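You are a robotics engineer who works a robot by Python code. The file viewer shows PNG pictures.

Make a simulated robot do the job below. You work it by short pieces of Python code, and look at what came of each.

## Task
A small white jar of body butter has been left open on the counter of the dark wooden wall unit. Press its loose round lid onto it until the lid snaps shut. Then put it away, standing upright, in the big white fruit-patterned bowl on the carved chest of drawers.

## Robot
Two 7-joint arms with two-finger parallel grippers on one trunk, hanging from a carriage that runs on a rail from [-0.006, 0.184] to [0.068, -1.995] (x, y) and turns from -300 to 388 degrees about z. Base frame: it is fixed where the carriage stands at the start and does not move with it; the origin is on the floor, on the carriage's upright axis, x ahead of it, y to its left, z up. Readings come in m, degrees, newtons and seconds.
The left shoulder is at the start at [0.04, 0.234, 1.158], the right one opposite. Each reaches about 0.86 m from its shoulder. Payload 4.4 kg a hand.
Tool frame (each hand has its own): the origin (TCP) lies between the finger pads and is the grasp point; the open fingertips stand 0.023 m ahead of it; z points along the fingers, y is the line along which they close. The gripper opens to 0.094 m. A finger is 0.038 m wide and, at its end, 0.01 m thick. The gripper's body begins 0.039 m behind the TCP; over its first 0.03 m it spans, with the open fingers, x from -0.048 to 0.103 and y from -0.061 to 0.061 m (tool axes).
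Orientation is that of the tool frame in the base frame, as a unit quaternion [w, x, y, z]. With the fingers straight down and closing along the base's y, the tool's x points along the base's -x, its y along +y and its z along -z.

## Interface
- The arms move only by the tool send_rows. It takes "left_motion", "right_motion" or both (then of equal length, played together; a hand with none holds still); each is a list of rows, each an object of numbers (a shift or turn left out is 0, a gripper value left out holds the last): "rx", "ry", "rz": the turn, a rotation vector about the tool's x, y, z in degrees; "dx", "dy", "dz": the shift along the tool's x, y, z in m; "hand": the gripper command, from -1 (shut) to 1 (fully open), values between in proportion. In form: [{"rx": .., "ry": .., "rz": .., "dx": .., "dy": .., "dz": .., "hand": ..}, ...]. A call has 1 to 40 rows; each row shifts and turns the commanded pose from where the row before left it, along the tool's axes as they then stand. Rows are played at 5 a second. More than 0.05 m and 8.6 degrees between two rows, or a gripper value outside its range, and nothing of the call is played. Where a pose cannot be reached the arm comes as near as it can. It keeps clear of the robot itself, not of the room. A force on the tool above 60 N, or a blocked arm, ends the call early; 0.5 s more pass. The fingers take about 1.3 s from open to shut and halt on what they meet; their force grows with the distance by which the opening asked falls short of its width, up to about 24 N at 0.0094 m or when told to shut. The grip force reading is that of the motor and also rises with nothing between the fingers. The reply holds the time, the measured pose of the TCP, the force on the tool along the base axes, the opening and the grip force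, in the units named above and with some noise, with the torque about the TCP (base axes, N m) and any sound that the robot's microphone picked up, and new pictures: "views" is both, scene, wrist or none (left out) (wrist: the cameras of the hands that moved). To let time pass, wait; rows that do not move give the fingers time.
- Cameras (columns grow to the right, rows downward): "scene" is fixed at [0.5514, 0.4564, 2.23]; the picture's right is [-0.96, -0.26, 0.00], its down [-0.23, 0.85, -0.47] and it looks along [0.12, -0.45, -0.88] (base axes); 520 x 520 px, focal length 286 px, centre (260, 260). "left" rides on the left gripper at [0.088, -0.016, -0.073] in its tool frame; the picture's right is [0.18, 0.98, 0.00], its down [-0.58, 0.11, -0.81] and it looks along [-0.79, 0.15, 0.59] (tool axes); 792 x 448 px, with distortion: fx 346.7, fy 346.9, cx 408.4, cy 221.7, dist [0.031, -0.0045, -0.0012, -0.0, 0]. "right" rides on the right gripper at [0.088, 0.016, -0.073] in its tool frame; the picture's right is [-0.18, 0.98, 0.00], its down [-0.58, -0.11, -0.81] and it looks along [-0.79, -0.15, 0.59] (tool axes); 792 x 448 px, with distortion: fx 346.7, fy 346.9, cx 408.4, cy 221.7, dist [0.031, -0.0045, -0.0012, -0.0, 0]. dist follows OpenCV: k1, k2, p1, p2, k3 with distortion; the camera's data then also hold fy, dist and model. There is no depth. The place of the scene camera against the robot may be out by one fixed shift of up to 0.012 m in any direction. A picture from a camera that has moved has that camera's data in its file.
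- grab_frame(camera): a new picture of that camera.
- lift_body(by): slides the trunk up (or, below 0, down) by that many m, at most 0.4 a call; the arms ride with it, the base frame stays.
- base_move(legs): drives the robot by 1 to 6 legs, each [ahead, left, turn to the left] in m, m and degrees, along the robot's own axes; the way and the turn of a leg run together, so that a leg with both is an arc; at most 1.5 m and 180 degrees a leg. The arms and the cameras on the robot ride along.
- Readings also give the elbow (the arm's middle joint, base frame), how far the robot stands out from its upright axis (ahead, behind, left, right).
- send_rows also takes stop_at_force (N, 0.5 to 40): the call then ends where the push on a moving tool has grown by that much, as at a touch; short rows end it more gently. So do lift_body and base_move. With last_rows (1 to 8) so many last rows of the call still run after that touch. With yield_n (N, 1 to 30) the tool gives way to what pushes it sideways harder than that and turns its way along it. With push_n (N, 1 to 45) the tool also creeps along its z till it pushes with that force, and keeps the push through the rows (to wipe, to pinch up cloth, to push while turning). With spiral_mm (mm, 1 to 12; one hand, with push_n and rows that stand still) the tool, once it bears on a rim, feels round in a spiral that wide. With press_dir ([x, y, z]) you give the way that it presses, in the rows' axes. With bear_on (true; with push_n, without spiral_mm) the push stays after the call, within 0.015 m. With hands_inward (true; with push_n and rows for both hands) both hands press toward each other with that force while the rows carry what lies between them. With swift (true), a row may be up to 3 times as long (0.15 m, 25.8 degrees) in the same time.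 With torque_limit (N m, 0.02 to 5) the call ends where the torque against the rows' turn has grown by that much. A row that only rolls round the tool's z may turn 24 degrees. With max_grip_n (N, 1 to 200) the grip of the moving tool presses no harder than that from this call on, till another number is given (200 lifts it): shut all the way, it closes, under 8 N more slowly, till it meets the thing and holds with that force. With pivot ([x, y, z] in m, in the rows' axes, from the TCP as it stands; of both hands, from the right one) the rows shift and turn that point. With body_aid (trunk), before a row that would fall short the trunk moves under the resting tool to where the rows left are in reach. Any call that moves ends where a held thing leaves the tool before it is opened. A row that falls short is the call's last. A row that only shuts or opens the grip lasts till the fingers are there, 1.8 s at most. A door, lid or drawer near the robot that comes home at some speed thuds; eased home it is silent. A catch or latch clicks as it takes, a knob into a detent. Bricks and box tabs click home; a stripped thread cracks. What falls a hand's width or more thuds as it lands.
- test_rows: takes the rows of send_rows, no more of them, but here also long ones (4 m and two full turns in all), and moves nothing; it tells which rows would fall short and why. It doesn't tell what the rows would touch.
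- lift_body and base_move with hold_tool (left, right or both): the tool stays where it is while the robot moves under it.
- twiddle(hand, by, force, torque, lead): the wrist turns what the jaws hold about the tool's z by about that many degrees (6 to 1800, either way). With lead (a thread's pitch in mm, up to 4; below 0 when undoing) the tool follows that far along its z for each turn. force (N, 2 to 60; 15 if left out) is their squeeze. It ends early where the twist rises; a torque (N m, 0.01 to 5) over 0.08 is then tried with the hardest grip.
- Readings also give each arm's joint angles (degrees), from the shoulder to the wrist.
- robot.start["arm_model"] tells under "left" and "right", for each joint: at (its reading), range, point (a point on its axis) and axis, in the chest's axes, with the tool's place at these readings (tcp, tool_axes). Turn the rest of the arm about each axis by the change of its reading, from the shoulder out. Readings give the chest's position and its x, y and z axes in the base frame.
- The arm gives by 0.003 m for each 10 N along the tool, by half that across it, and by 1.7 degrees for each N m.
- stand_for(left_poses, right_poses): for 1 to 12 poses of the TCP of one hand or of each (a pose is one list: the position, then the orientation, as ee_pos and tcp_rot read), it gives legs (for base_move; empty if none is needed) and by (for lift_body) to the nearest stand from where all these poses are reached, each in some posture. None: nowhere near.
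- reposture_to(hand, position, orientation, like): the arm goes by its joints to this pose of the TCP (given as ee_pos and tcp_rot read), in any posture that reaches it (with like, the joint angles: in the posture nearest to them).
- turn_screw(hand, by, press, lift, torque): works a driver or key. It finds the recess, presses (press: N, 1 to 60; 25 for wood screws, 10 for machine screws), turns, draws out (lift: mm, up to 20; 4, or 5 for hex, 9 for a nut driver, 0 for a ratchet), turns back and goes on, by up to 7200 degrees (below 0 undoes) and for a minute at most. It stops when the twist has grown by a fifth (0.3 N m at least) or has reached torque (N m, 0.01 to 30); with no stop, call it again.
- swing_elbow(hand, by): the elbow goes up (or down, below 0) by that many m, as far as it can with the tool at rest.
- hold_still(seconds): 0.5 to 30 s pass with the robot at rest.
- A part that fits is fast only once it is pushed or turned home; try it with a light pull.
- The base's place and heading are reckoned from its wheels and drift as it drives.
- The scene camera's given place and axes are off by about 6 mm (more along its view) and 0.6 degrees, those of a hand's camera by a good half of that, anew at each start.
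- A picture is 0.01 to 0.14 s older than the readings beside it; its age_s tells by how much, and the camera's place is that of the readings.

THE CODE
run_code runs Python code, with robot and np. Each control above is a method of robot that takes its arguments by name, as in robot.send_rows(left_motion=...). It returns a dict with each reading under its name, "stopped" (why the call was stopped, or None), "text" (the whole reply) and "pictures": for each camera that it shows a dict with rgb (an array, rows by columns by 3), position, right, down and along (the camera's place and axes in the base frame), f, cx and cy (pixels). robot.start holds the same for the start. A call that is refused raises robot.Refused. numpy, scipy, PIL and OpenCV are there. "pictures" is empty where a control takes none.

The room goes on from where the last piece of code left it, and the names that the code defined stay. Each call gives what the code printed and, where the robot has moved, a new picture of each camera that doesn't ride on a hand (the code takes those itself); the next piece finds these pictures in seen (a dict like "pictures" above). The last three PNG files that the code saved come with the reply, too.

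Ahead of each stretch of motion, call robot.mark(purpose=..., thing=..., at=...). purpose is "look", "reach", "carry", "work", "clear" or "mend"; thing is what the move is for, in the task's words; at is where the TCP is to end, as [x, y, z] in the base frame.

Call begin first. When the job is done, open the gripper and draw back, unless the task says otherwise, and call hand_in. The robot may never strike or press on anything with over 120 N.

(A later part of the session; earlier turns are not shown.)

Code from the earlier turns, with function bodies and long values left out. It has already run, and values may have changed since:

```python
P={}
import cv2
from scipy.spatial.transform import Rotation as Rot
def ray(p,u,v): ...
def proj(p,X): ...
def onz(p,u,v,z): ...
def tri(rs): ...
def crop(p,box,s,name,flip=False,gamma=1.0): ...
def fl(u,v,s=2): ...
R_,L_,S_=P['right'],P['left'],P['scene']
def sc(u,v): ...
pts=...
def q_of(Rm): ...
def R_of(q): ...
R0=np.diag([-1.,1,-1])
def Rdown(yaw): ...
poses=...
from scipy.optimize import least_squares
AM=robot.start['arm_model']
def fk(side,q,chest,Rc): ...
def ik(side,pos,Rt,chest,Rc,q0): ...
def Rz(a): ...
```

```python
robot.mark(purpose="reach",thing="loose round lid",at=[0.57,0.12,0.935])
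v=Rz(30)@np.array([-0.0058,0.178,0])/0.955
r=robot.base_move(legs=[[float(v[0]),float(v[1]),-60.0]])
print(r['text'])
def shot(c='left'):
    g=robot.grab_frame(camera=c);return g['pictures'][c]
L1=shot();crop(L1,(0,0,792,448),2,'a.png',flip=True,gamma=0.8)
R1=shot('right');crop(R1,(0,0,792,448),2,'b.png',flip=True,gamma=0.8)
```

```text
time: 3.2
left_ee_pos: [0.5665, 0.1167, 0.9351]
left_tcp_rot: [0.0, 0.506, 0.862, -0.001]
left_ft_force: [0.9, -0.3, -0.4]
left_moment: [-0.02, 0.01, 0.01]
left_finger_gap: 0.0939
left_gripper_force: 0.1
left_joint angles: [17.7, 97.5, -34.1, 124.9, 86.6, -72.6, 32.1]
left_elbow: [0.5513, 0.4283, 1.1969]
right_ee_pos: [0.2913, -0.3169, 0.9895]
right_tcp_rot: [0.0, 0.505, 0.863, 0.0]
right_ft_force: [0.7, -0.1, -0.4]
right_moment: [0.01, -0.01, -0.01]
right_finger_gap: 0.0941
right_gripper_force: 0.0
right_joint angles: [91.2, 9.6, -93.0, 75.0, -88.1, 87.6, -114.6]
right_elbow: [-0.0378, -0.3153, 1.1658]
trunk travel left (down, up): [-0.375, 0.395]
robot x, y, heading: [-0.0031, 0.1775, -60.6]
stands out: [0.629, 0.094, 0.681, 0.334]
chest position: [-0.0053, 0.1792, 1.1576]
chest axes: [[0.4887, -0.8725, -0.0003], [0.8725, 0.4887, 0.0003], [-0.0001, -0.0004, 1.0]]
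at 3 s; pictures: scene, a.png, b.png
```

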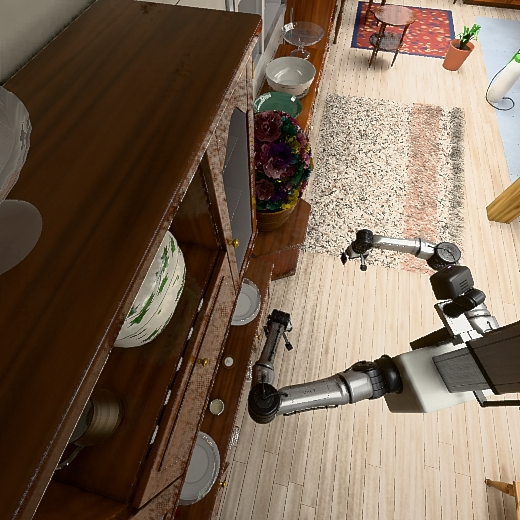

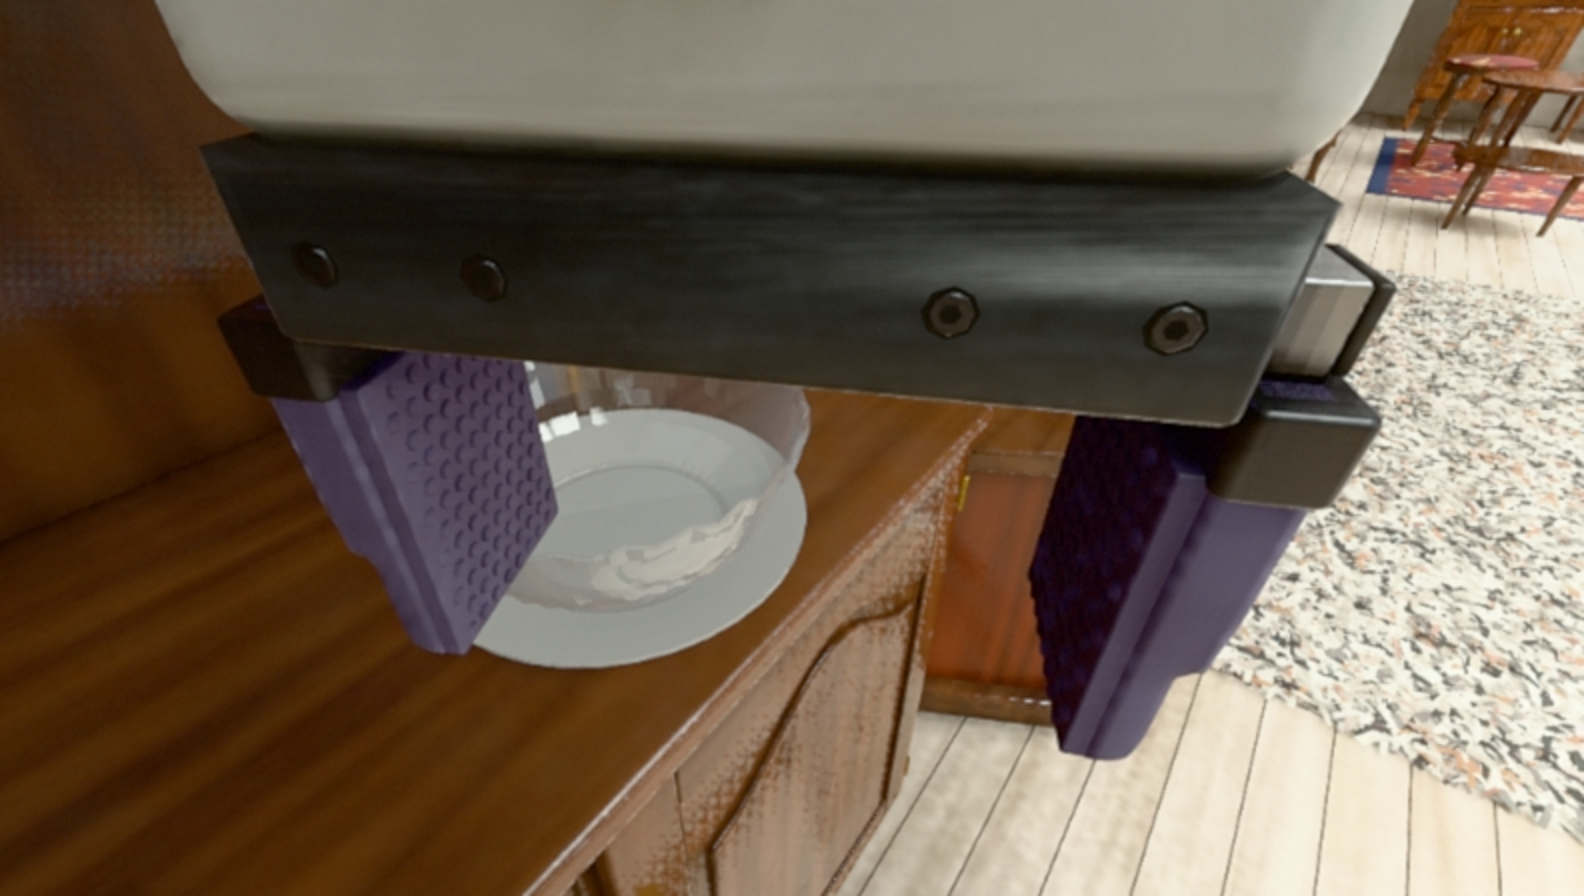

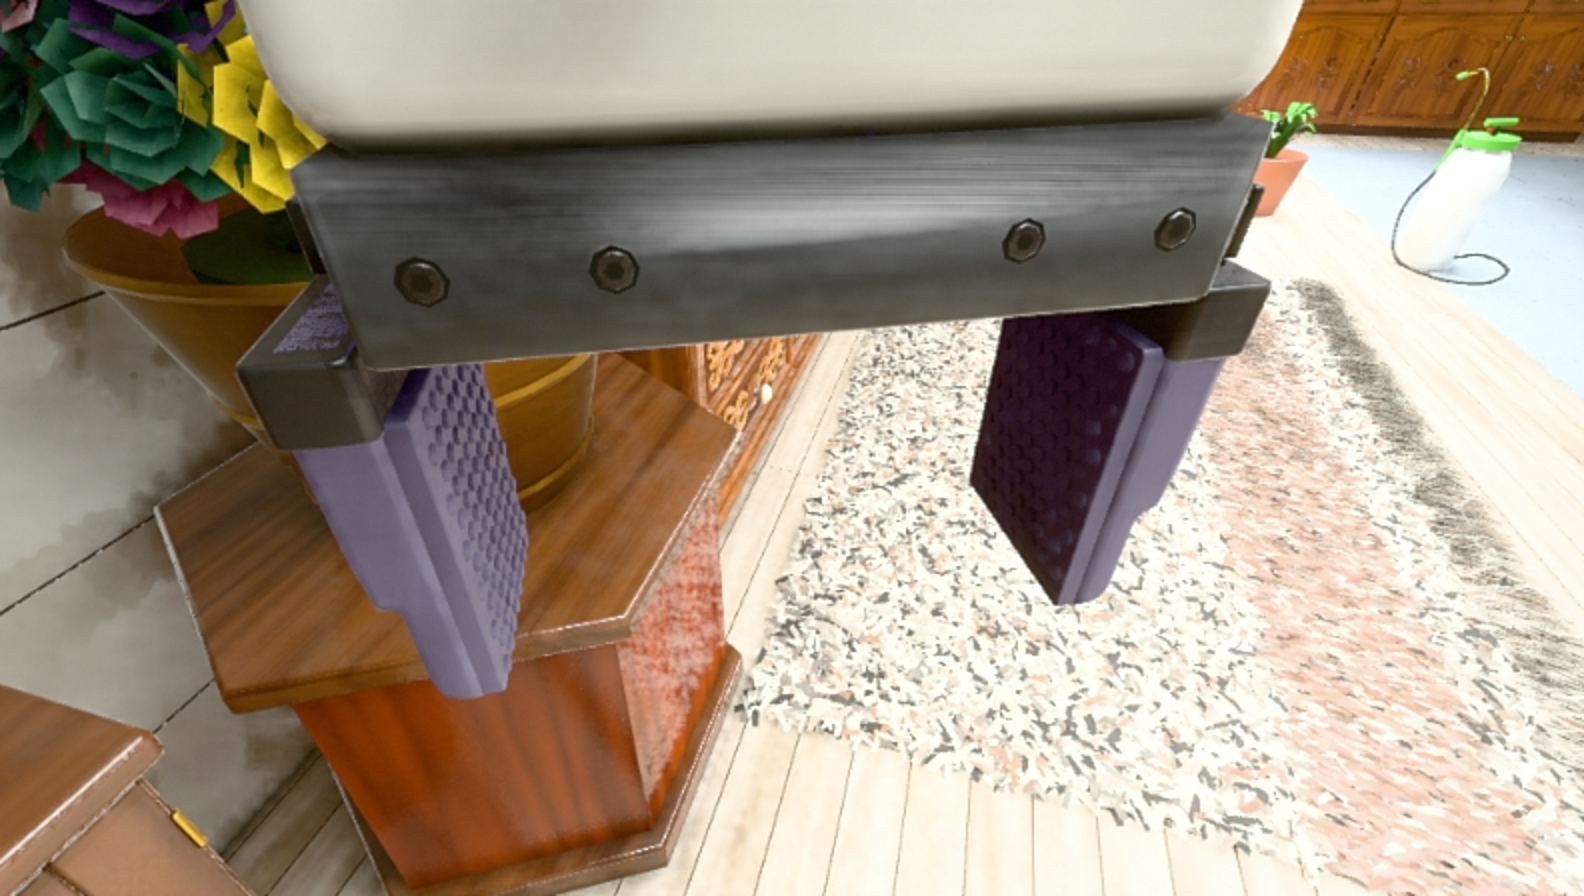

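```python
from scipy.spatial.transform import Slerp
from scipy.interpolate import CubicSpline, PchipInterpolator
last=r
def pose(r=None):
    r=r or last
    return np.array(r['left_ee_pos']),R_of(r['left_tcp_rot'])
def rows_from(p,Rm,seq):
    rows=[]
    for pn,Rn,h in seq:
        d=Rm.T@(pn-p);rv=Rot.from_matrix(Rm.T@Rn).as_rotvec(degrees=True)
        row=dict(dx=float(d[0]),dy=float(d[1]),dz=float(d[2]),rx=float(rv[0]),ry=float(rv[1]),rz=float(rv[2]))
        if h is not None: row['hand']=float(h)
        rows.append(row);p,Rm=pn,Rn
    return rows
def path(wps,Rend=None,hand=None,step=0.03,dang=6.0,start=None,n=None):
    p0,Rs=start or pose()
    if Rend is None: Rend=Rs
    W=np.array([p0]+[np.array(w,float) for w in wps])
    s=np.r_[0,np.cumsum(np.linalg.norm(np.diff(W,axis=0),axis=1)+1e-9)]
    f=PchipInterpolator(s,W) if len(W)>2 else (lambda t:W[0]+(W[1]-W[0])*t/s[-1])
    ang=np.degrees(Rot.from_matrix(Rs.T@Rend).magnitude())
    n=n or max(2,int(np.ceil(1.3*max(s[-1]/step,ang/dang))))
    t=np.arange(1,n+1)/n; e=0.4*t+0.6*(3*t**2-2*t**3)
    sl=Slerp([0,1],Rot.from_matrix([Rs,Rend]))
    return rows_from(p0,Rs,[(f(k*s[-1]),sl(min(k,1)).as_matrix(),hand) for k in e])
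def go(rows,**kw):
    global last
    last=robot.send_rows(left_motion=rows,**kw)
    print('\n'.join(l for l in last['text'].split('\n') if not l.startswith(('right','chest axes','stands','robot x'))));return last
seq=[(np.array(t),Rdown(y),None) for t,y in [([0.73,0.272,0.79],-5),([0.77,0.274,0.705],-5),([0.77,0.3,0.78],-5),([0.755,0.49,0.78],-5),([0.755,0.49,0.72],-5)]]
print(robot.test_rows(left_motion=rows_from(*pose(),seq))['text'])
```

```text
every row is in reach
at 3 s; pictures: scene
```

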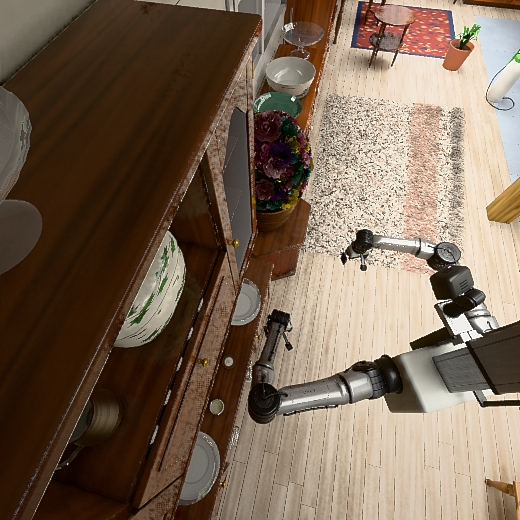

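```python
robot.mark(purpose="reach",thing="loose round lid",at=[0.74,0.273,0.785])
go(path([[0.65,0.2,0.845],[0.74,0.273,0.785]],Rdown(-3)))
L2=shot();crop(L2,(0,0,792,448),2,'a.png',flip=True,gamma=0.8)
```

```text
time: 6.1
left_ee_pos: [0.7415, 0.2732, 0.7853]
left_tcp_rot: [-0.001, 0.027, 1.0, -0.001]
left_ft_force: [0.5, -0.9, -0.9]
left_moment: [-0.03, 0.01, -0.01]
left_finger_gap: 0.0939
left_gripper_force: 0.0
left_joint angles: [11.1, 94.7, -55.8, 83.4, 102.9, -46.6, 43.0]
left_elbow: [0.5539, 0.4283, 1.166]
left joints allow a turn about the tool's z of: [210.0, -130.0]
trunk travel left (down, up): [-0.375, 0.395]
chest position: [-0.0054, 0.1789, 1.1576]
at 6 s; pictures: scene, a.png
```

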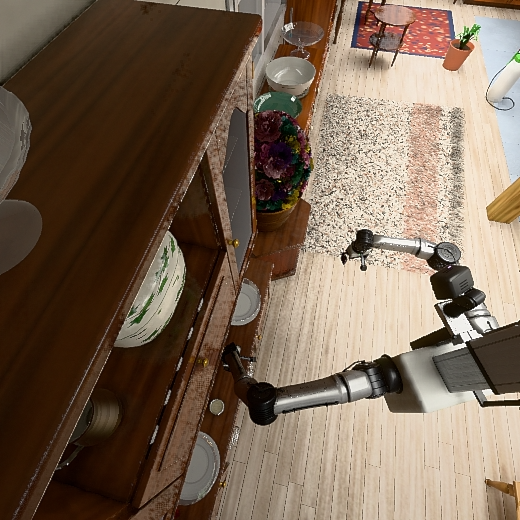

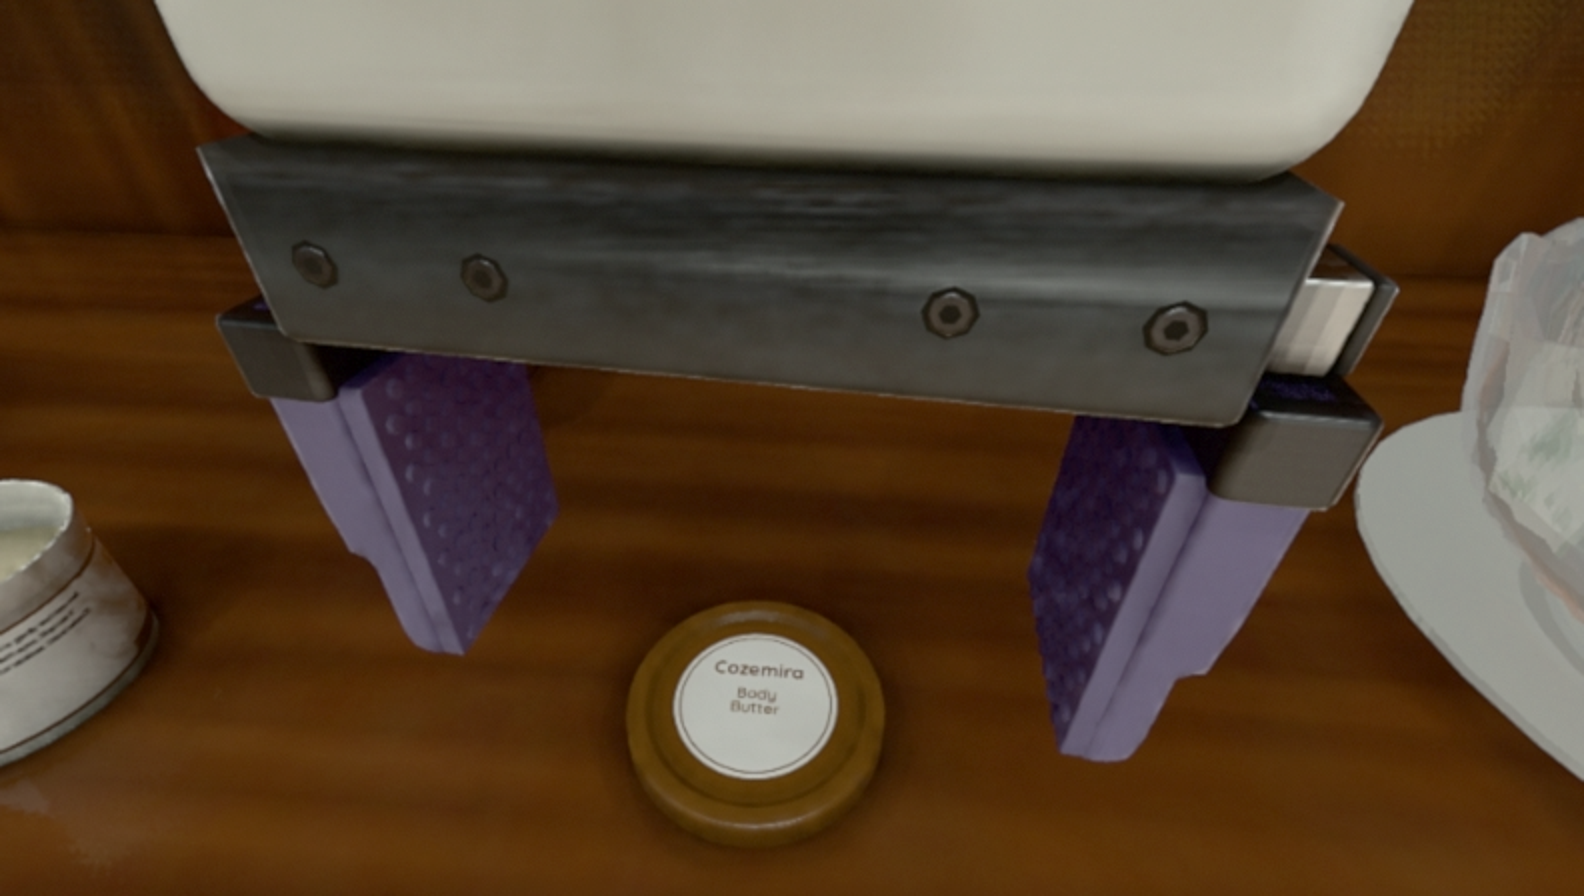

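```python
def avgshot(n=4,c='left'):
    ps=[shot(c) for _ in range(n)]
    p=dict(ps[0]);p['rgb']=np.mean([q['rgb'] for q in ps],0).astype(np.uint8)
    for k in('position','right','down','along'): p[k]=np.mean([q[k] for q in ps],0)
    return p
def label_pts(p,seed,s=4):
    b=p['rgb'][:,:,2].astype(np.float32)
    B=cv2.resize(b,None,fx=s,fy=s,interpolation=cv2.INTER_CUBIC)
    u,v=seed; hi=np.percentile(b[v-6:v+6,u-6:u+6],80); th=(hi+12)/2
    m=(B>th).astype(np.uint8)
    cs,_=cv2.findContours(m,cv2.RETR_LIST,cv2.CHAIN_APPROX_NONE)
    cs=[c for c in cs if cv2.pointPolygonTest(c,(u*s,v*s),False)>0]
    c=max(cs,key=cv2.contourArea)[:,0].astype(float)
    return ((c+0.5)/s-0.5)[::6]
def circ(Q):
    A=np.c_[2*Q,np.ones(len(Q))];s=np.linalg.lstsq(A,(Q**2).sum(1),rcond=None)[0]
    r=np.sqrt(s[2]+s[0]**2+s[1]**2);return s[:2],r,np.std(np.linalg.norm(Q-s[:2],axis=1))
def backz(p,pts,z): return np.array([onz(p,u,v,z) for u,v in pts])[:,:2]
L2=avgshot()
a2=label_pts(L2,(414,80));aR=label_pts(R_,(665,72))
for z in (0.68,0.685,0.69,0.695,0.70):
    print(z,circ(backz(L2,a2,z)),circ(backz(R_,aR,z)),onz(S_,228.5,361.1,z))
crop(L2,(330,10,500,160),7,'a.png',flip=True,gamma=0.7)
crop(L2,(680,40,792,220),6,'b.png',flip=True,gamma=0.7)
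print(L2['position'],last['left_ee_pos'])
```

```text
0.68 (array([0.7743, 0.2828]), np.float64(0.023521173318402845), np.float64(8.086569910365659e-05)) (array([0.7814, 0.2835]), np.float64(0.022613615699386636), np.float64(0.00016590837156786086)) [0.7702 0.2735 0.68  ]
0.685 (array([0.7709, 0.2823]), np.float64(0.022863054311183933), np.float64(7.860308860830546e-05)) (array([0.7776, 0.2803]), np.float64(0.022318706783129645), np.float64(0.0001637447256162584)) [0.7695 0.2741 0.685 ]
0.69 (array([0.7676, 0.2818]), np.float64(0.022204935303941225), np.float64(7.634047811296453e-05)) (array([0.7739, 0.277 ]), np.float64(0.022023797866851557), np.float64(0.0001615810796646724)) [0.7688 0.2747 0.69  ]
0.695 (array([0.7642, 0.2813]), np.float64(0.02154681629670571), np.float64(7.407786761762289e-05)) (array([0.7701, 0.2737]), np.float64(0.021728888950573223), np.float64(0.00015941743371308345)) [0.7681 0.2753 0.695 ]
0.7 (array([0.7609, 0.2807]), np.float64(0.020888697289473075), np.float64(7.181525712227143e-05)) (array([0.7663, 0.2705]), np.float64(0.02143398003432183), np.float64(0.00015725378776149757)) [0.7674 0.2759 0.7   ]
[0.6548 0.2644 0.8587] [0.7415, 0.2732, 0.7853]
at 6 s; pictures: a.png, b.png
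```

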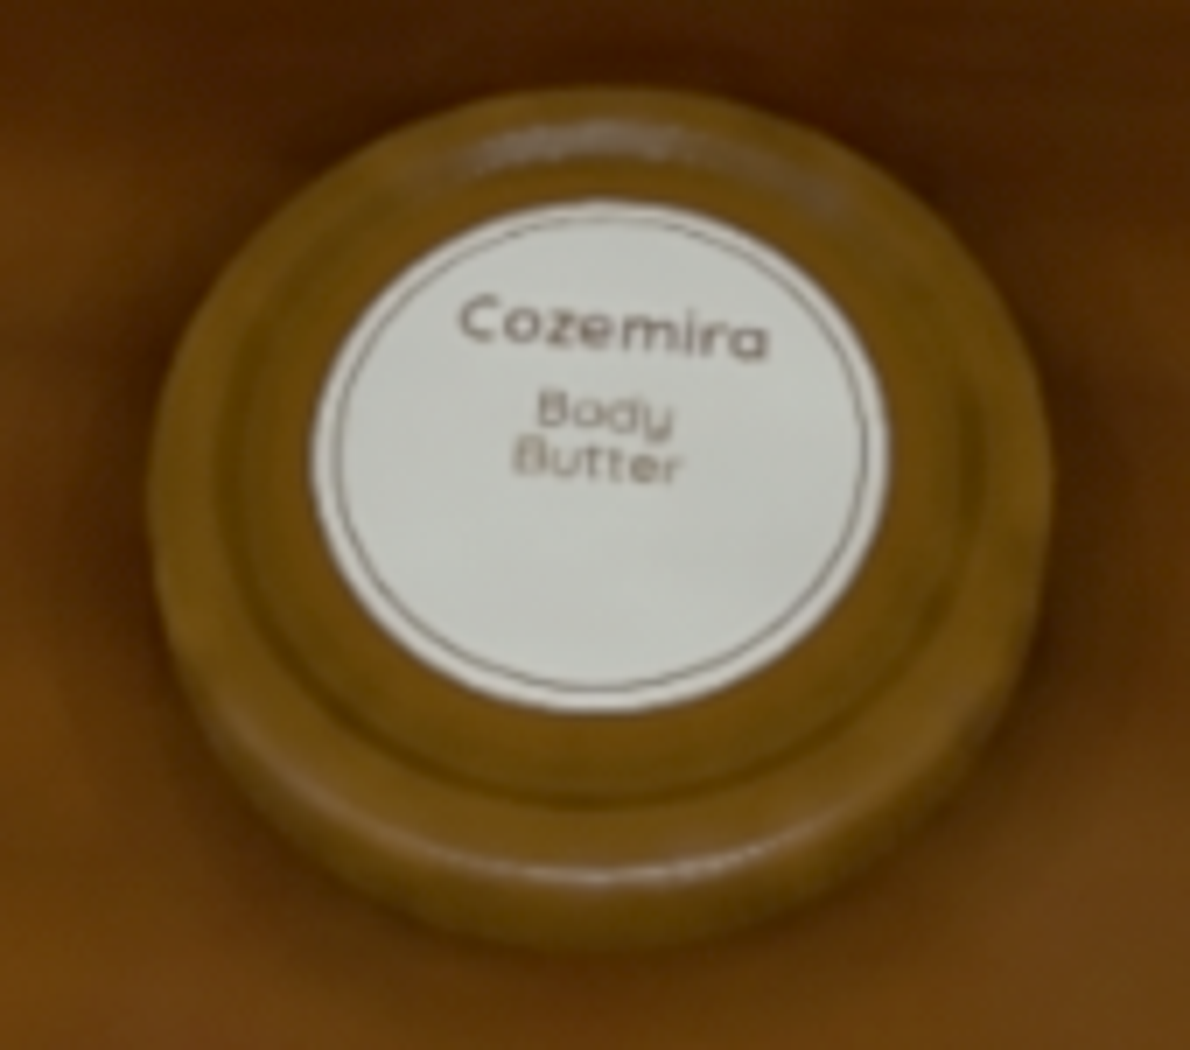

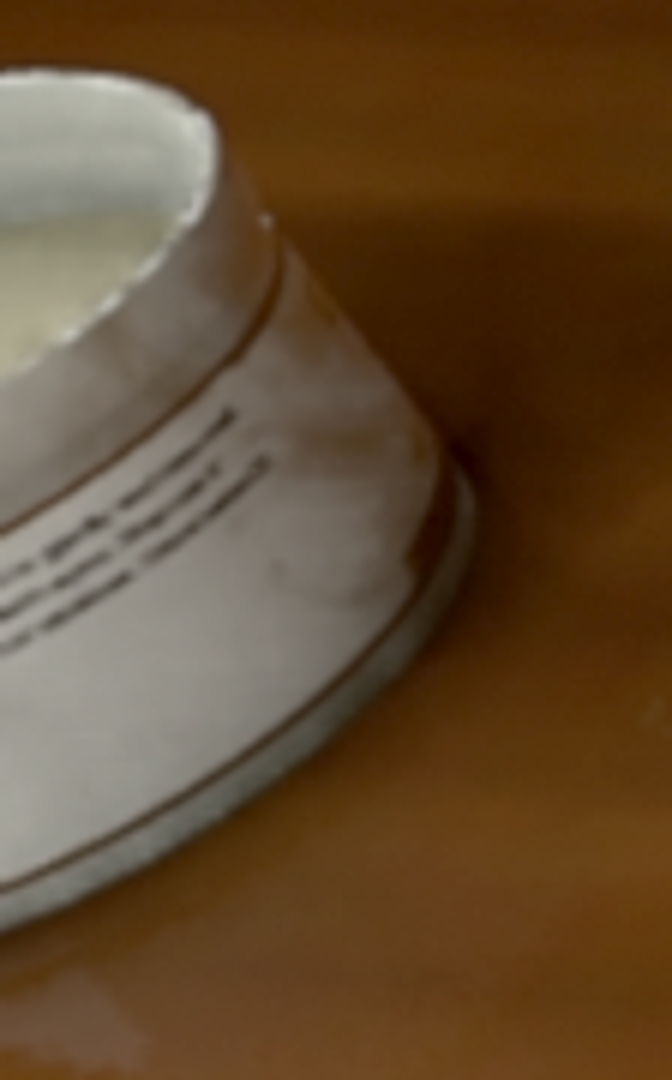

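```python
def toolcam(p,r):
    t,Rm=pose(r);q=dict(p);q['position']=Rm.T@(p['position']-t)
    for k in('right','down','along'): q[k]=Rm.T@p[k]
    return q
r2=robot.grab_frame(camera='left');print(r2.keys())
T2=toolcam(r2['pictures']['left'],last);print({k:T2[k] for k in('position','right','down','along')})
for n,uv,y in [('+y near',(465,655),.047),('+y far',(557,512),.047),('-y near',(1062,755),-.047),('-y far',(1029,575),-.047),('+y root near',(352,397),.047),('-y root near',(1188,478),-.047)]:
    o,d=ray(T2,*fl(*uv));print(n,o+d*(y-o[1])/d[1])
for n,uv in [('s1',(314,264)),('s2',(484,277)),('s3',(950,313)),('s4',(1175,328)),('c1',(287,338)),('c2',(1238,425))]:
    o,d=ray(T2,*fl(*uv));print(n,o+d*(0.03-o[0])/d[0])
def cf(u,v,box=(330,10,500,160),s=7): return box[2]-u/s-0.5,box[3]-v/s-0.5
top=[cf(*x) for x in [(150,440),(190,300),(270,200),(400,120),(590,85),(760,112),(900,190),(1000,305),(1050,440)]]
bot=[cf(*x) for x in [(230,770),(330,870),(450,930),(600,955),(740,925),(870,850),(970,750)]]
for z in (0.69,0.688): print('top',z,circ(backz(L2,top,z)))
for z in (0.684,0.682,0.68,0.678,0.676): print('bot',z,circ(backz(L2,bot,z)), onz(L2,*bot[3],z))
crop(L2,(480,100,700,290),5,'a.png',flip=True,gamma=0.6)
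crop(L2,(90,50,300,260),5,'b.png',flip=True,gamma=0.6)
```

```text
dict_keys(['stopped', 'text', 'taken', 'pictures'])
{'position': array([ 0.0862, -0.0136, -0.0732]), 'right': array([ 0.1831,  0.9831, -0.0001]), 'down': array([-0.581 ,  0.1081, -0.8068]), 'along': array([-0.7931,  0.1477,  0.591 ])}
+y near [0.025  0.047  0.0195]
+y far [-0.0098  0.047   0.0191]
-y near [ 0.0203 -0.047   0.0268]
-y far [-0.0186 -0.047   0.028 ]
+y root near [ 0.0262  0.047  -0.0298]
-y root near [ 0.0205 -0.047  -0.0269]
s1 [ 0.03    0.0412 -0.0478]
s2 [ 0.03    0.0236 -0.0479]
s3 [ 0.03   -0.0189 -0.0479]
s4 [ 0.03   -0.0364 -0.0481]
c1 [ 0.03    0.048  -0.0393]
c2 [ 0.03   -0.0441 -0.0396]
top 0.69 (array([0.7679, 0.2825]), np.float64(0.03542361327860741), np.float64(0.00038345412826010965))
top 0.688 (array([0.7692, 0.2827]), np.float64(0.03584357312778428), np.float64(0.0003880001167397791))
bot 0.684 (array([0.7658, 0.282 ]), np.float64(0.03383105302321766), np.float64(0.00017401596470080431)) [0.7321 0.2768 0.684 ]
bot 0.682 (array([0.7671, 0.2822]), np.float64(0.03421835757985472), np.float64(0.00017600813373008553)) [0.733  0.2769 0.682 ]
bot 0.68 (array([0.7683, 0.2824]), np.float64(0.03460566213651688), np.float64(0.00017800030275923716)) [0.7339 0.2771 0.68  ]
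bot 0.678 (array([0.7696, 0.2826]), np.float64(0.03499296669315733), np.float64(0.00017999247178846856)) [0.7348 0.2772 0.678 ]
bot 0.676 (array([0.7709, 0.2828]), np.float64(0.035380271249782845), np.float64(0.00018198464081777344)) [0.7356 0.2774 0.676 ]
at 6 s; pictures: a.png, b.png
```

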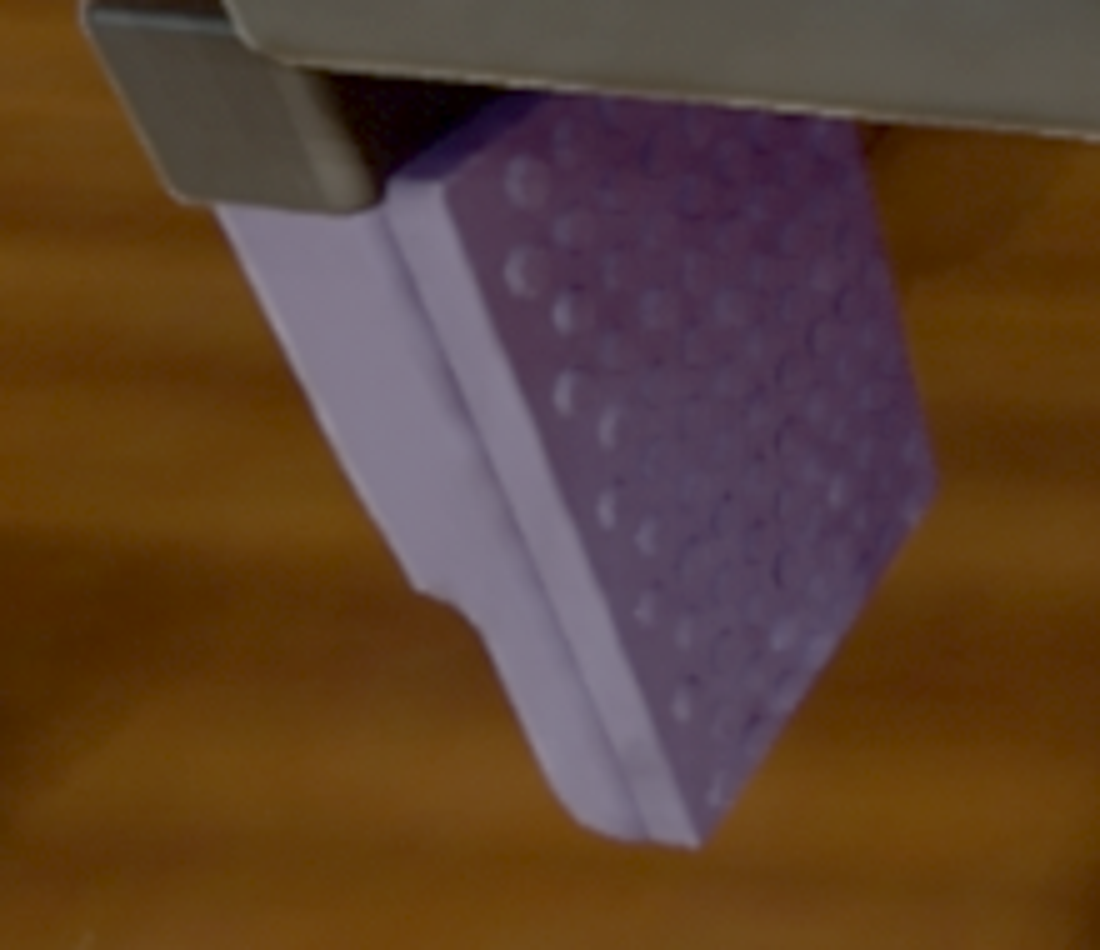

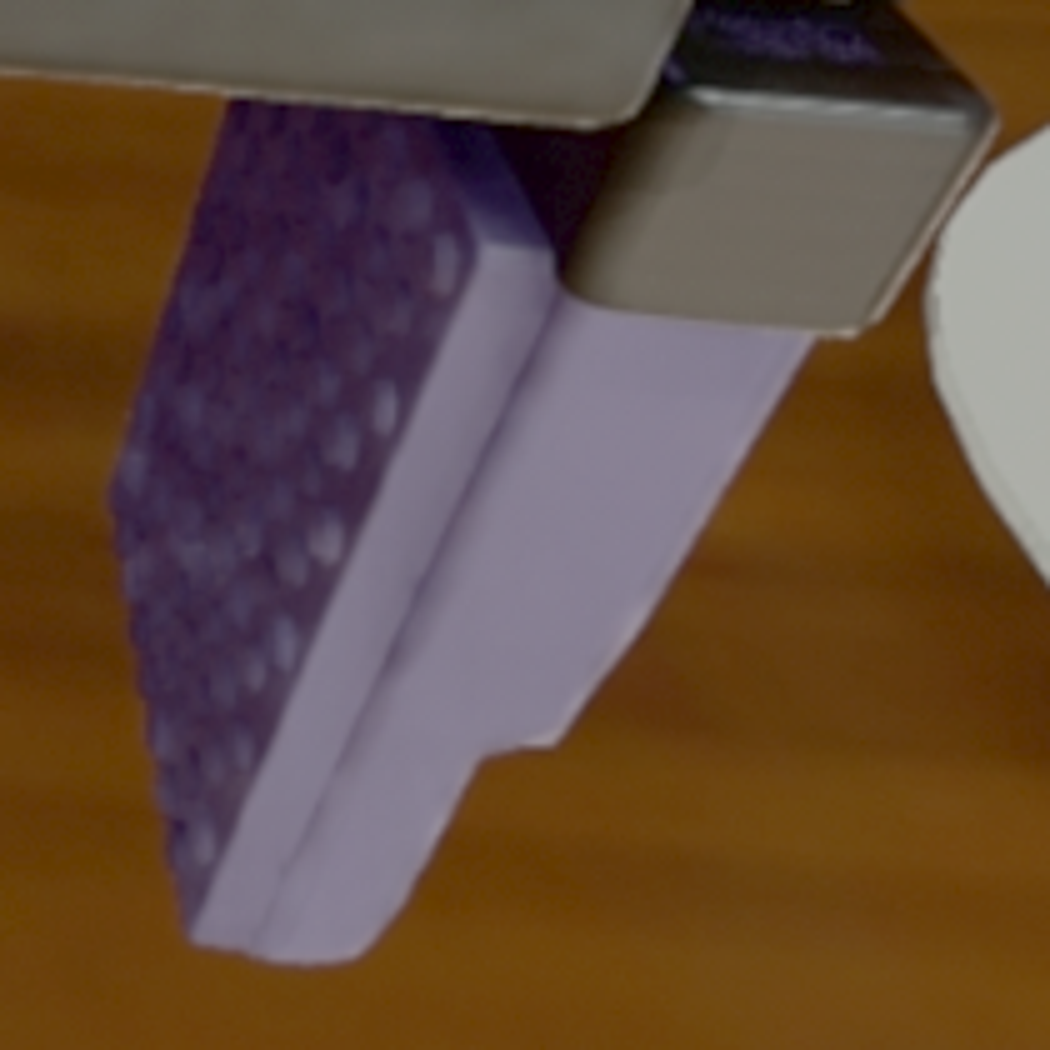

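```python
robot.mark(purpose="reach",thing="loose round lid",at=[0.771,0.280,0.705])
go(path([[0.763,0.278,0.757],[0.771,0.280,0.730]],Rdown(-3),step=0.018))
ps=[shot() for _ in range(5)];print(np.array([p['position'] for p in ps]))
L3=avgshot();r3=last
crop(L3,(0,0,792,448),2,'a.png',flip=True,gamma=0.8)
print(toolcam(L3,last)['position'])
```

```text
time: 7.5
left_ee_pos: [0.772, 0.2808, 0.7292]
left_tcp_rot: [0.002, 0.024, 1.0, 0.0]
left_ft_force: [0.3, 0.8, -0.5]
left_moment: [-0.03, 0.01, 0.02]
left_finger_gap: 0.0939
left_gripper_force: 0.0
left_joint angles: [12.2, 84.1, -54.2, 68.5, 101.3, -48.9, 35.8]
left_elbow: [0.5575, 0.4126, 1.1021]
left joints allow a turn about the tool's z of: [200.0, -130.0]
trunk travel left (down, up): [-0.375, 0.395]
chest position: [-0.0055, 0.1788, 1.1576]
[[0.6828 0.2696 0.8021]
 [0.6828 0.2696 0.8021]
 [0.6828 0.2696 0.8021]
 [0.6828 0.2696 0.8021]
 [0.6828 0.2696 0.8021]]
[ 0.0883 -0.0155 -0.0733]
at 8 s; pictures: scene, a.png
```

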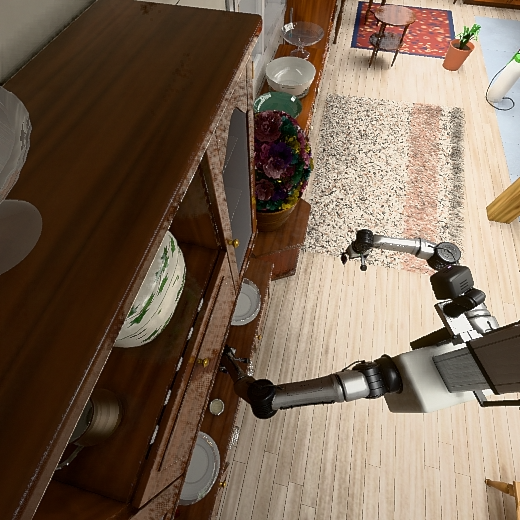

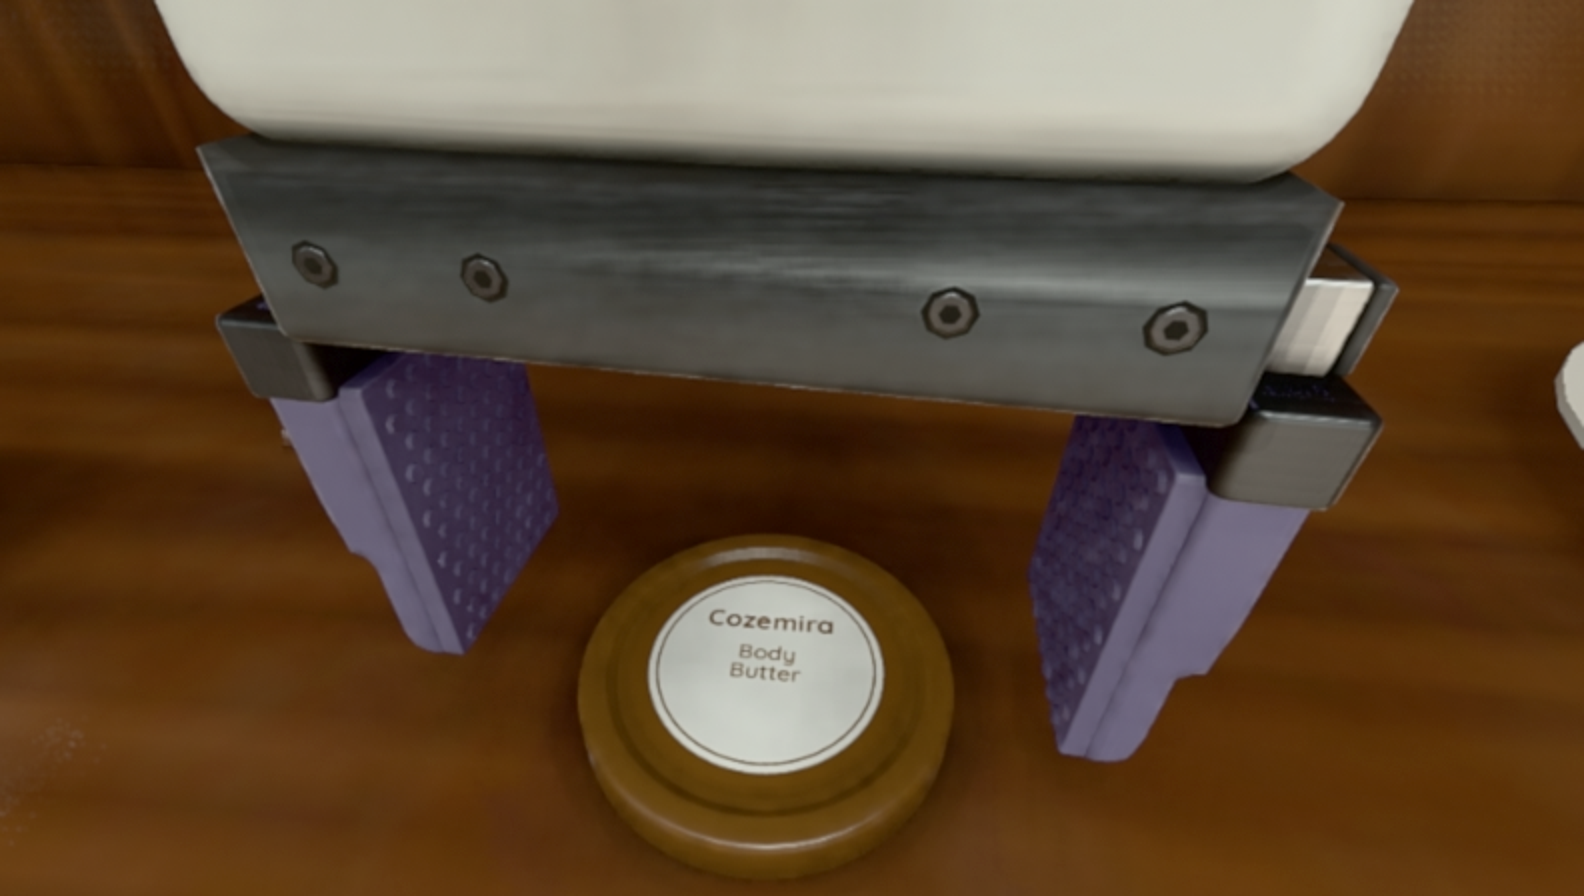

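```python
a3=label_pts(L3,(409,95))
for z in (0.684,0.686,0.688,0.69,0.692,0.694):
    print(z,circ(backz(L2,a2,z))[:2],circ(backz(L3,a3,z))[:2])
Mc=np.array([[0.184,0.9829,0.0],[-0.5815,0.1089,-0.8062],[-0.7924,0.1483,0.5917]]).T  # cam axes in tool
U,_,Vt=np.linalg.svd(Mc);Mc=U@Vt
OFF=np.array([0.088,-0.016,-0.073])
def tcp_from(p):
    Rc=np.array([p['right'],p['down'],p['along']]).T;U,_,Vt=np.linalg.svd(Rc);Rc=U@Vt
    Rt=Rc@Mc.T;return p['position']-Rt@OFF,Rt
for p in (L_,L1,L2,L3):
    t,Rt=tcp_from(p);print(t,Rot.from_matrix(Rt@R0.T).as_rotvec(degrees=True))
TC=dict(L3);TC.update(position=OFF,right=Mc[:,0],down=Mc[:,1],along=Mc[:,2])
for n,uv,y in [('+y near',(465,655),.047),('+y far',(557,512),.047),('-y near',(1060,753),-.047),('-y far',(1030,575),-.047),('+y root near',(355,397),.047),('-y root near',(1181,476),-.047)]:
    o,d=ray(TC,*fl(*uv));print(n,o+d*(y-o[1])/d[1])
for n,uv in [('s1',(314,264)),('s2',(484,277)),('s3',(950,313)),('s4',(1175,328))]:
    o,d=ray(TC,*fl(*uv));print(n,o+d*(0.03-o[0])/d[0])
crop(L3,(300,0,520,190),6,'a.png',flip=True,gamma=0.6)
```

```text
0.684 (array([0.7716, 0.2824]), np.float64(0.022994678112620237)) (array([0.7715, 0.282 ]), np.float64(0.02350212452580039))
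0.686 (array([0.7702, 0.2822]), np.float64(0.02273143050973227)) (array([0.77  , 0.2818]), np.float64(0.023104120723474217))
0.688 (array([0.7689, 0.282 ]), np.float64(0.0224681829068349)) (array([0.7685, 0.2816]), np.float64(0.022706116921186393))
0.69 (array([0.7676, 0.2818]), np.float64(0.022204935303941225)) (array([0.7669, 0.2814]), np.float64(0.0223081131188864))
0.692 (array([0.7662, 0.2816]), np.float64(0.02194168770105897)) (array([0.7654, 0.2812]), np.float64(0.021910109316606197))
0.694 (array([0.7649, 0.2814]), np.float64(0.021678440098158783)) (array([0.7639, 0.281 ]), np.float64(0.021512105514300432))
[0.3346 0.4708 0.9353] [-0.0604 -0.0104  0.0358]
[0.5671 0.1169 0.9343] [ -0.0046  -0.0338 -60.7018]
[0.7435 0.2754 0.7856] [-0.1026  0.0639 -3.1475]
[0.7717 0.2815 0.7294] [ 0.0731 -0.193  -2.7008]
+y near [0.0245 0.047  0.0233]
+y far [-0.0116  0.047   0.0229]
-y near [ 0.026  -0.047   0.0207]
-y far [-0.009  -0.047   0.0207]
+y root near [ 0.0253  0.047  -0.0276]
-y root near [ 0.0255 -0.047  -0.0291]
s1 [ 0.03    0.0406 -0.0467]
s2 [ 0.03    0.0225 -0.0468]
s3 [ 0.03   -0.0214 -0.0469]
s4 [ 0.03   -0.0395 -0.047 ]
at 8 s; pictures: a.png
```

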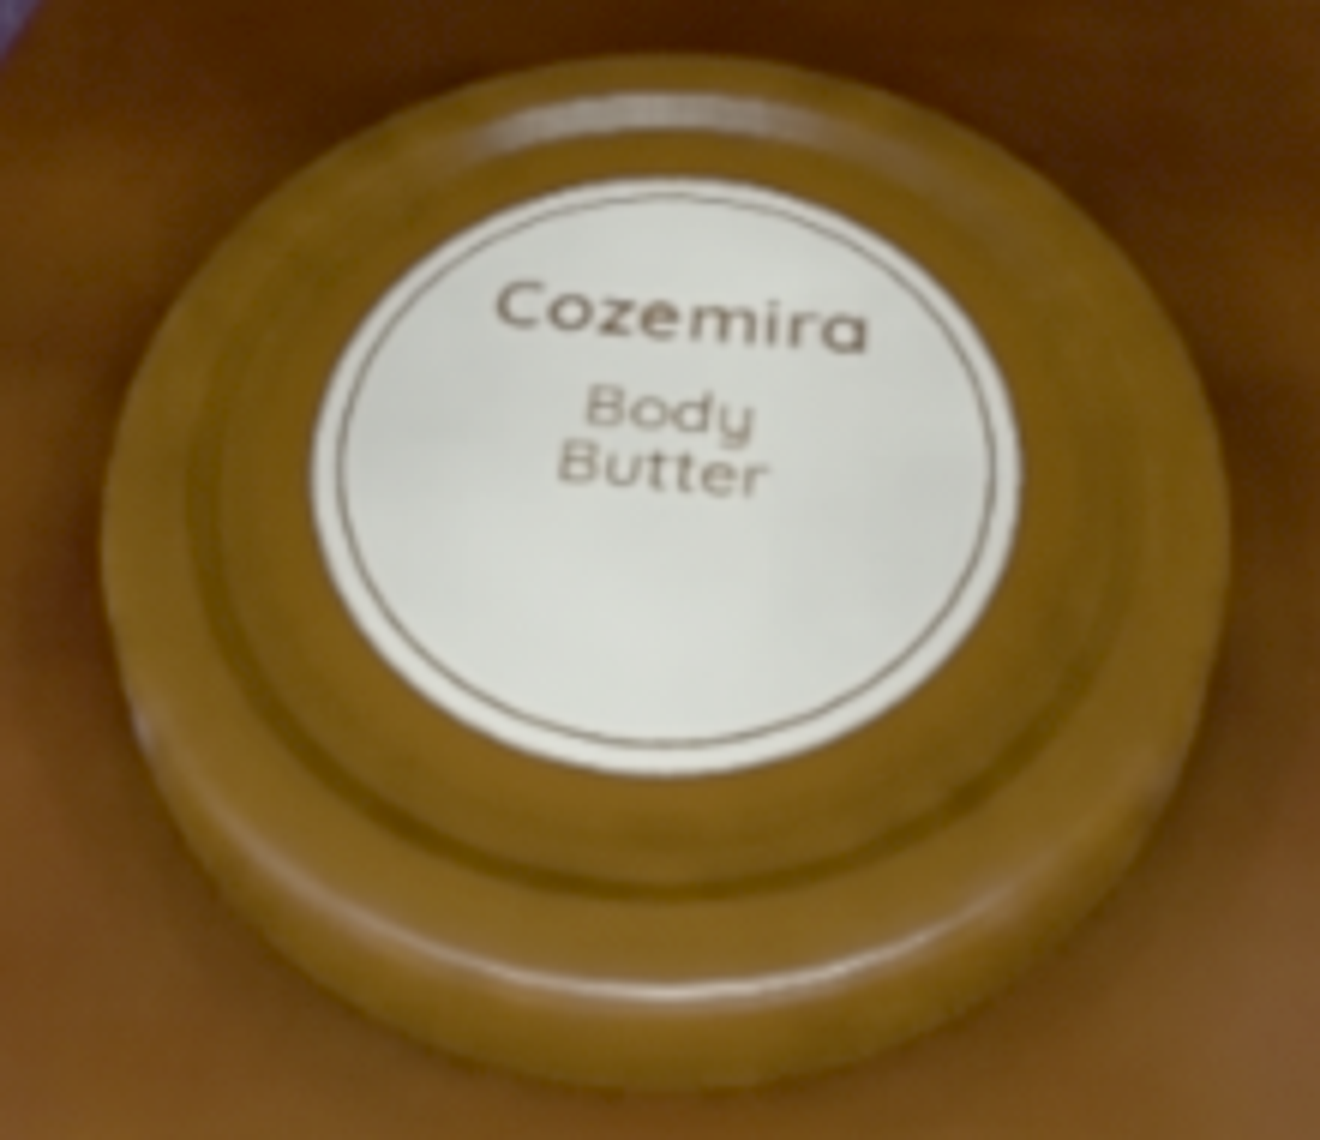

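```python
def cur(): return tcp_from(shot())
robot.mark(purpose="reach",thing="loose round lid",at=[0.7712,0.281,0.706])
go(path([[0.7712,0.281,0.706]],Rdown(-2.7),start=cur(),n=5),stop_at_force=4)
L4=avgshot();print(tcp_from(L4)[0])
crop(L4,(0,0,792,448),2,'a.png',flip=True,gamma=0.7)
a4=label_pts(L4,(409,130))
for z in (0.688,0.69,0.692): print(z,circ(backz(L4,a4,z)))
```

```text
time: 9.0
left_ee_pos: [0.7714, 0.2802, 0.7075]
left_tcp_rot: [0.003, 0.024, 1.0, 0.0]
left_ft_force: [-0.8, -0.1, 1.1]
left_moment: [-0.09, 0.05, 0.0]
left_finger_gap: 0.0939
left_gripper_force: 0.1
left_joint angles: [12.2, 81.2, -54.2, 65.7, 100.2, -48.3, 35.1]
left_elbow: [0.5565, 0.4085, 1.083]
left joints allow a turn about the tool's z of: [200.0, -130.0]
trunk travel left (down, up): [-0.375, 0.395]
chest position: [-0.0053, 0.1789, 1.1576]
[0.7704 0.2803 0.7077]
0.688 (array([0.7682, 0.2817]), np.float64(0.02254765964416896), np.float64(0.00011261740425432614))
0.69 (array([0.7664, 0.2814]), np.float64(0.02205961506313004), np.float64(0.00011017979810163539))
0.692 (array([0.7645, 0.2811]), np.float64(0.021571570482093676), np.float64(0.00010774219194894509))
at 9 s; pictures: scene, a.png
```

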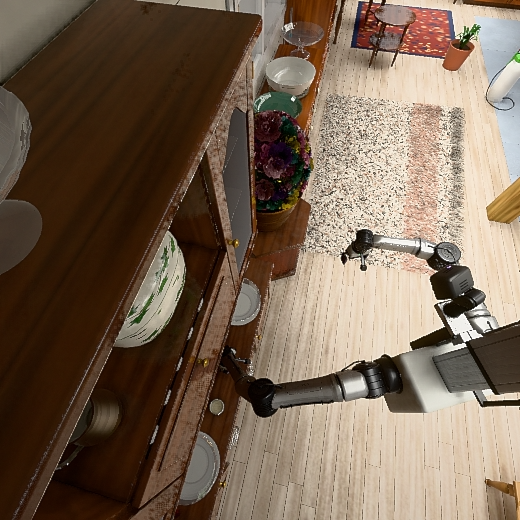

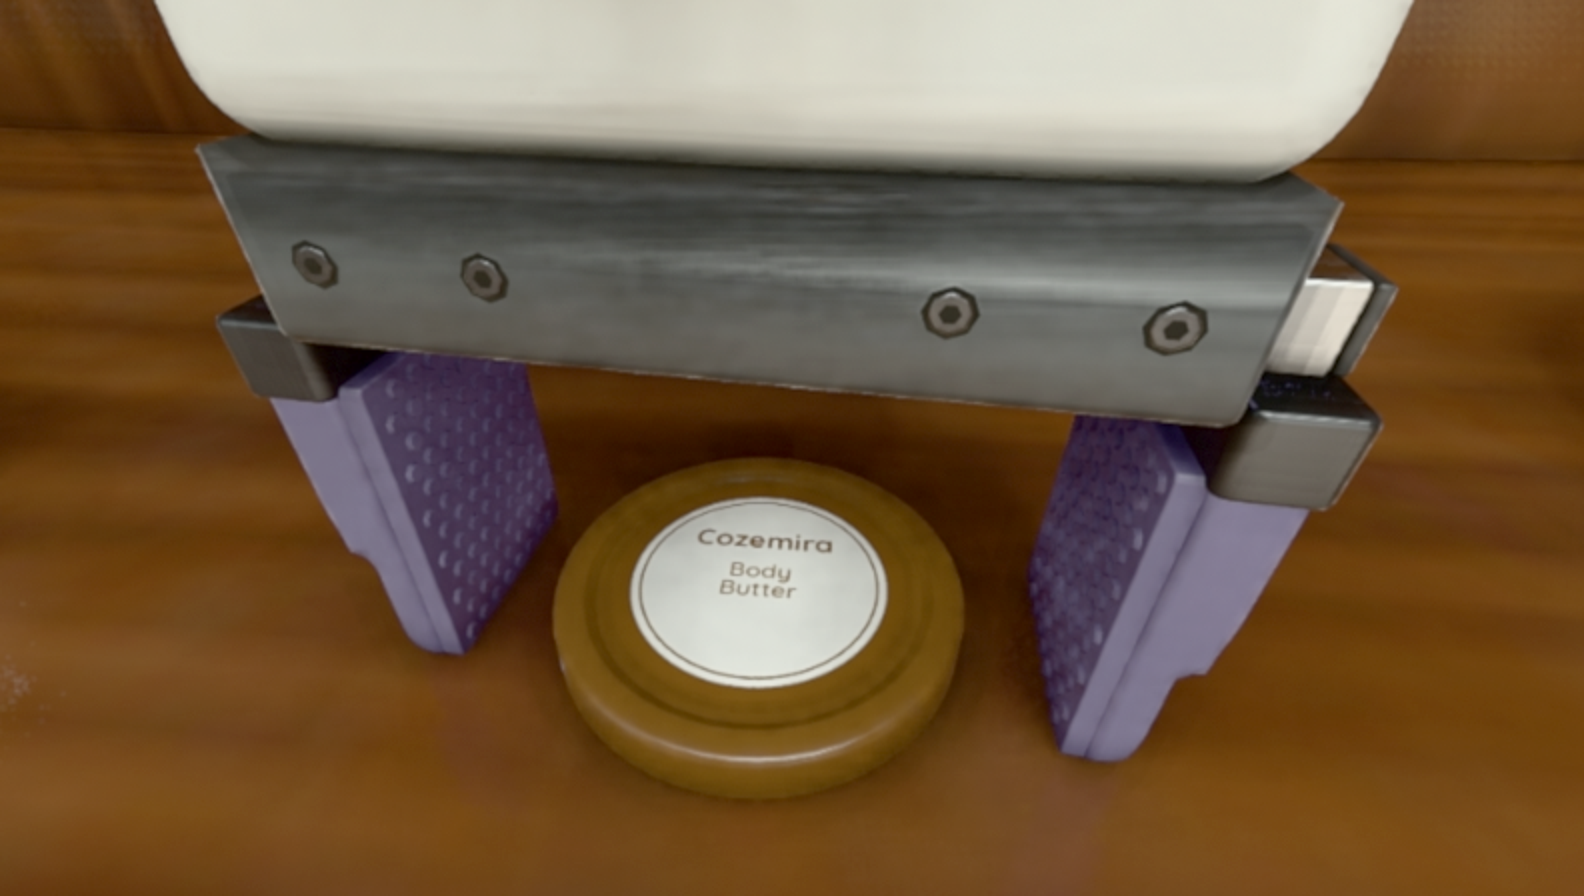

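```python
robot.mark(purpose="reach",thing="loose round lid",at=[0.7704,0.281,0.7055])
go([dict(dz=0.0012,dy=0.0004,hand=0.8),dict(dz=0.001,dy=0.0003,hand=0.62),dict(hand=-1),dict(),dict()])
L5=avgshot();print(tcp_from(L5)[0])
crop(L5,(0,0,792,448),2,'a.png',flip=True,gamma=0.7)
a5=label_pts(L5,(409,135))
for z in (0.688,0.69,0.692): print(z,circ(backz(L5,a5,z)))
```

```text
time: 10.5
left_ee_pos: [0.771, 0.2813, 0.7089]
left_tcp_rot: [0.001, 0.024, 1.0, 0.0]
left_ft_force: [1.0, 1.2, 5.4]
left_mean force: [0.5, 0.86, 6.59]
left_moment: [-0.02, 0.12, -0.01]
left_finger_gap: 0.0707
left_gripper_force: 23.6
left_joint angles: [12.1, 81.1, -54.1, 65.3, 100.7, -48.4, 34.5]
left_elbow: [0.5547, 0.4063, 1.0795]
left joints allow a turn about the tool's z of: [200.0, -130.0]
trunk travel left (down, up): [-0.375, 0.395]
chest position: [-0.0053, 0.1798, 1.1582]
[0.7729 0.2833 0.7089]
0.688 (array([0.7707, 0.2839]), np.float64(0.022171179804532752), np.float64(0.0007287698154224446))
0.69 (array([0.7689, 0.2837]), np.float64(0.021697942242013896), np.float64(0.0007132144298211134))
0.692 (array([0.767 , 0.2834]), np.float64(0.021224704679485375), np.float64(0.0006976590442197751))
at 11 s; pictures: scene, a.png
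```

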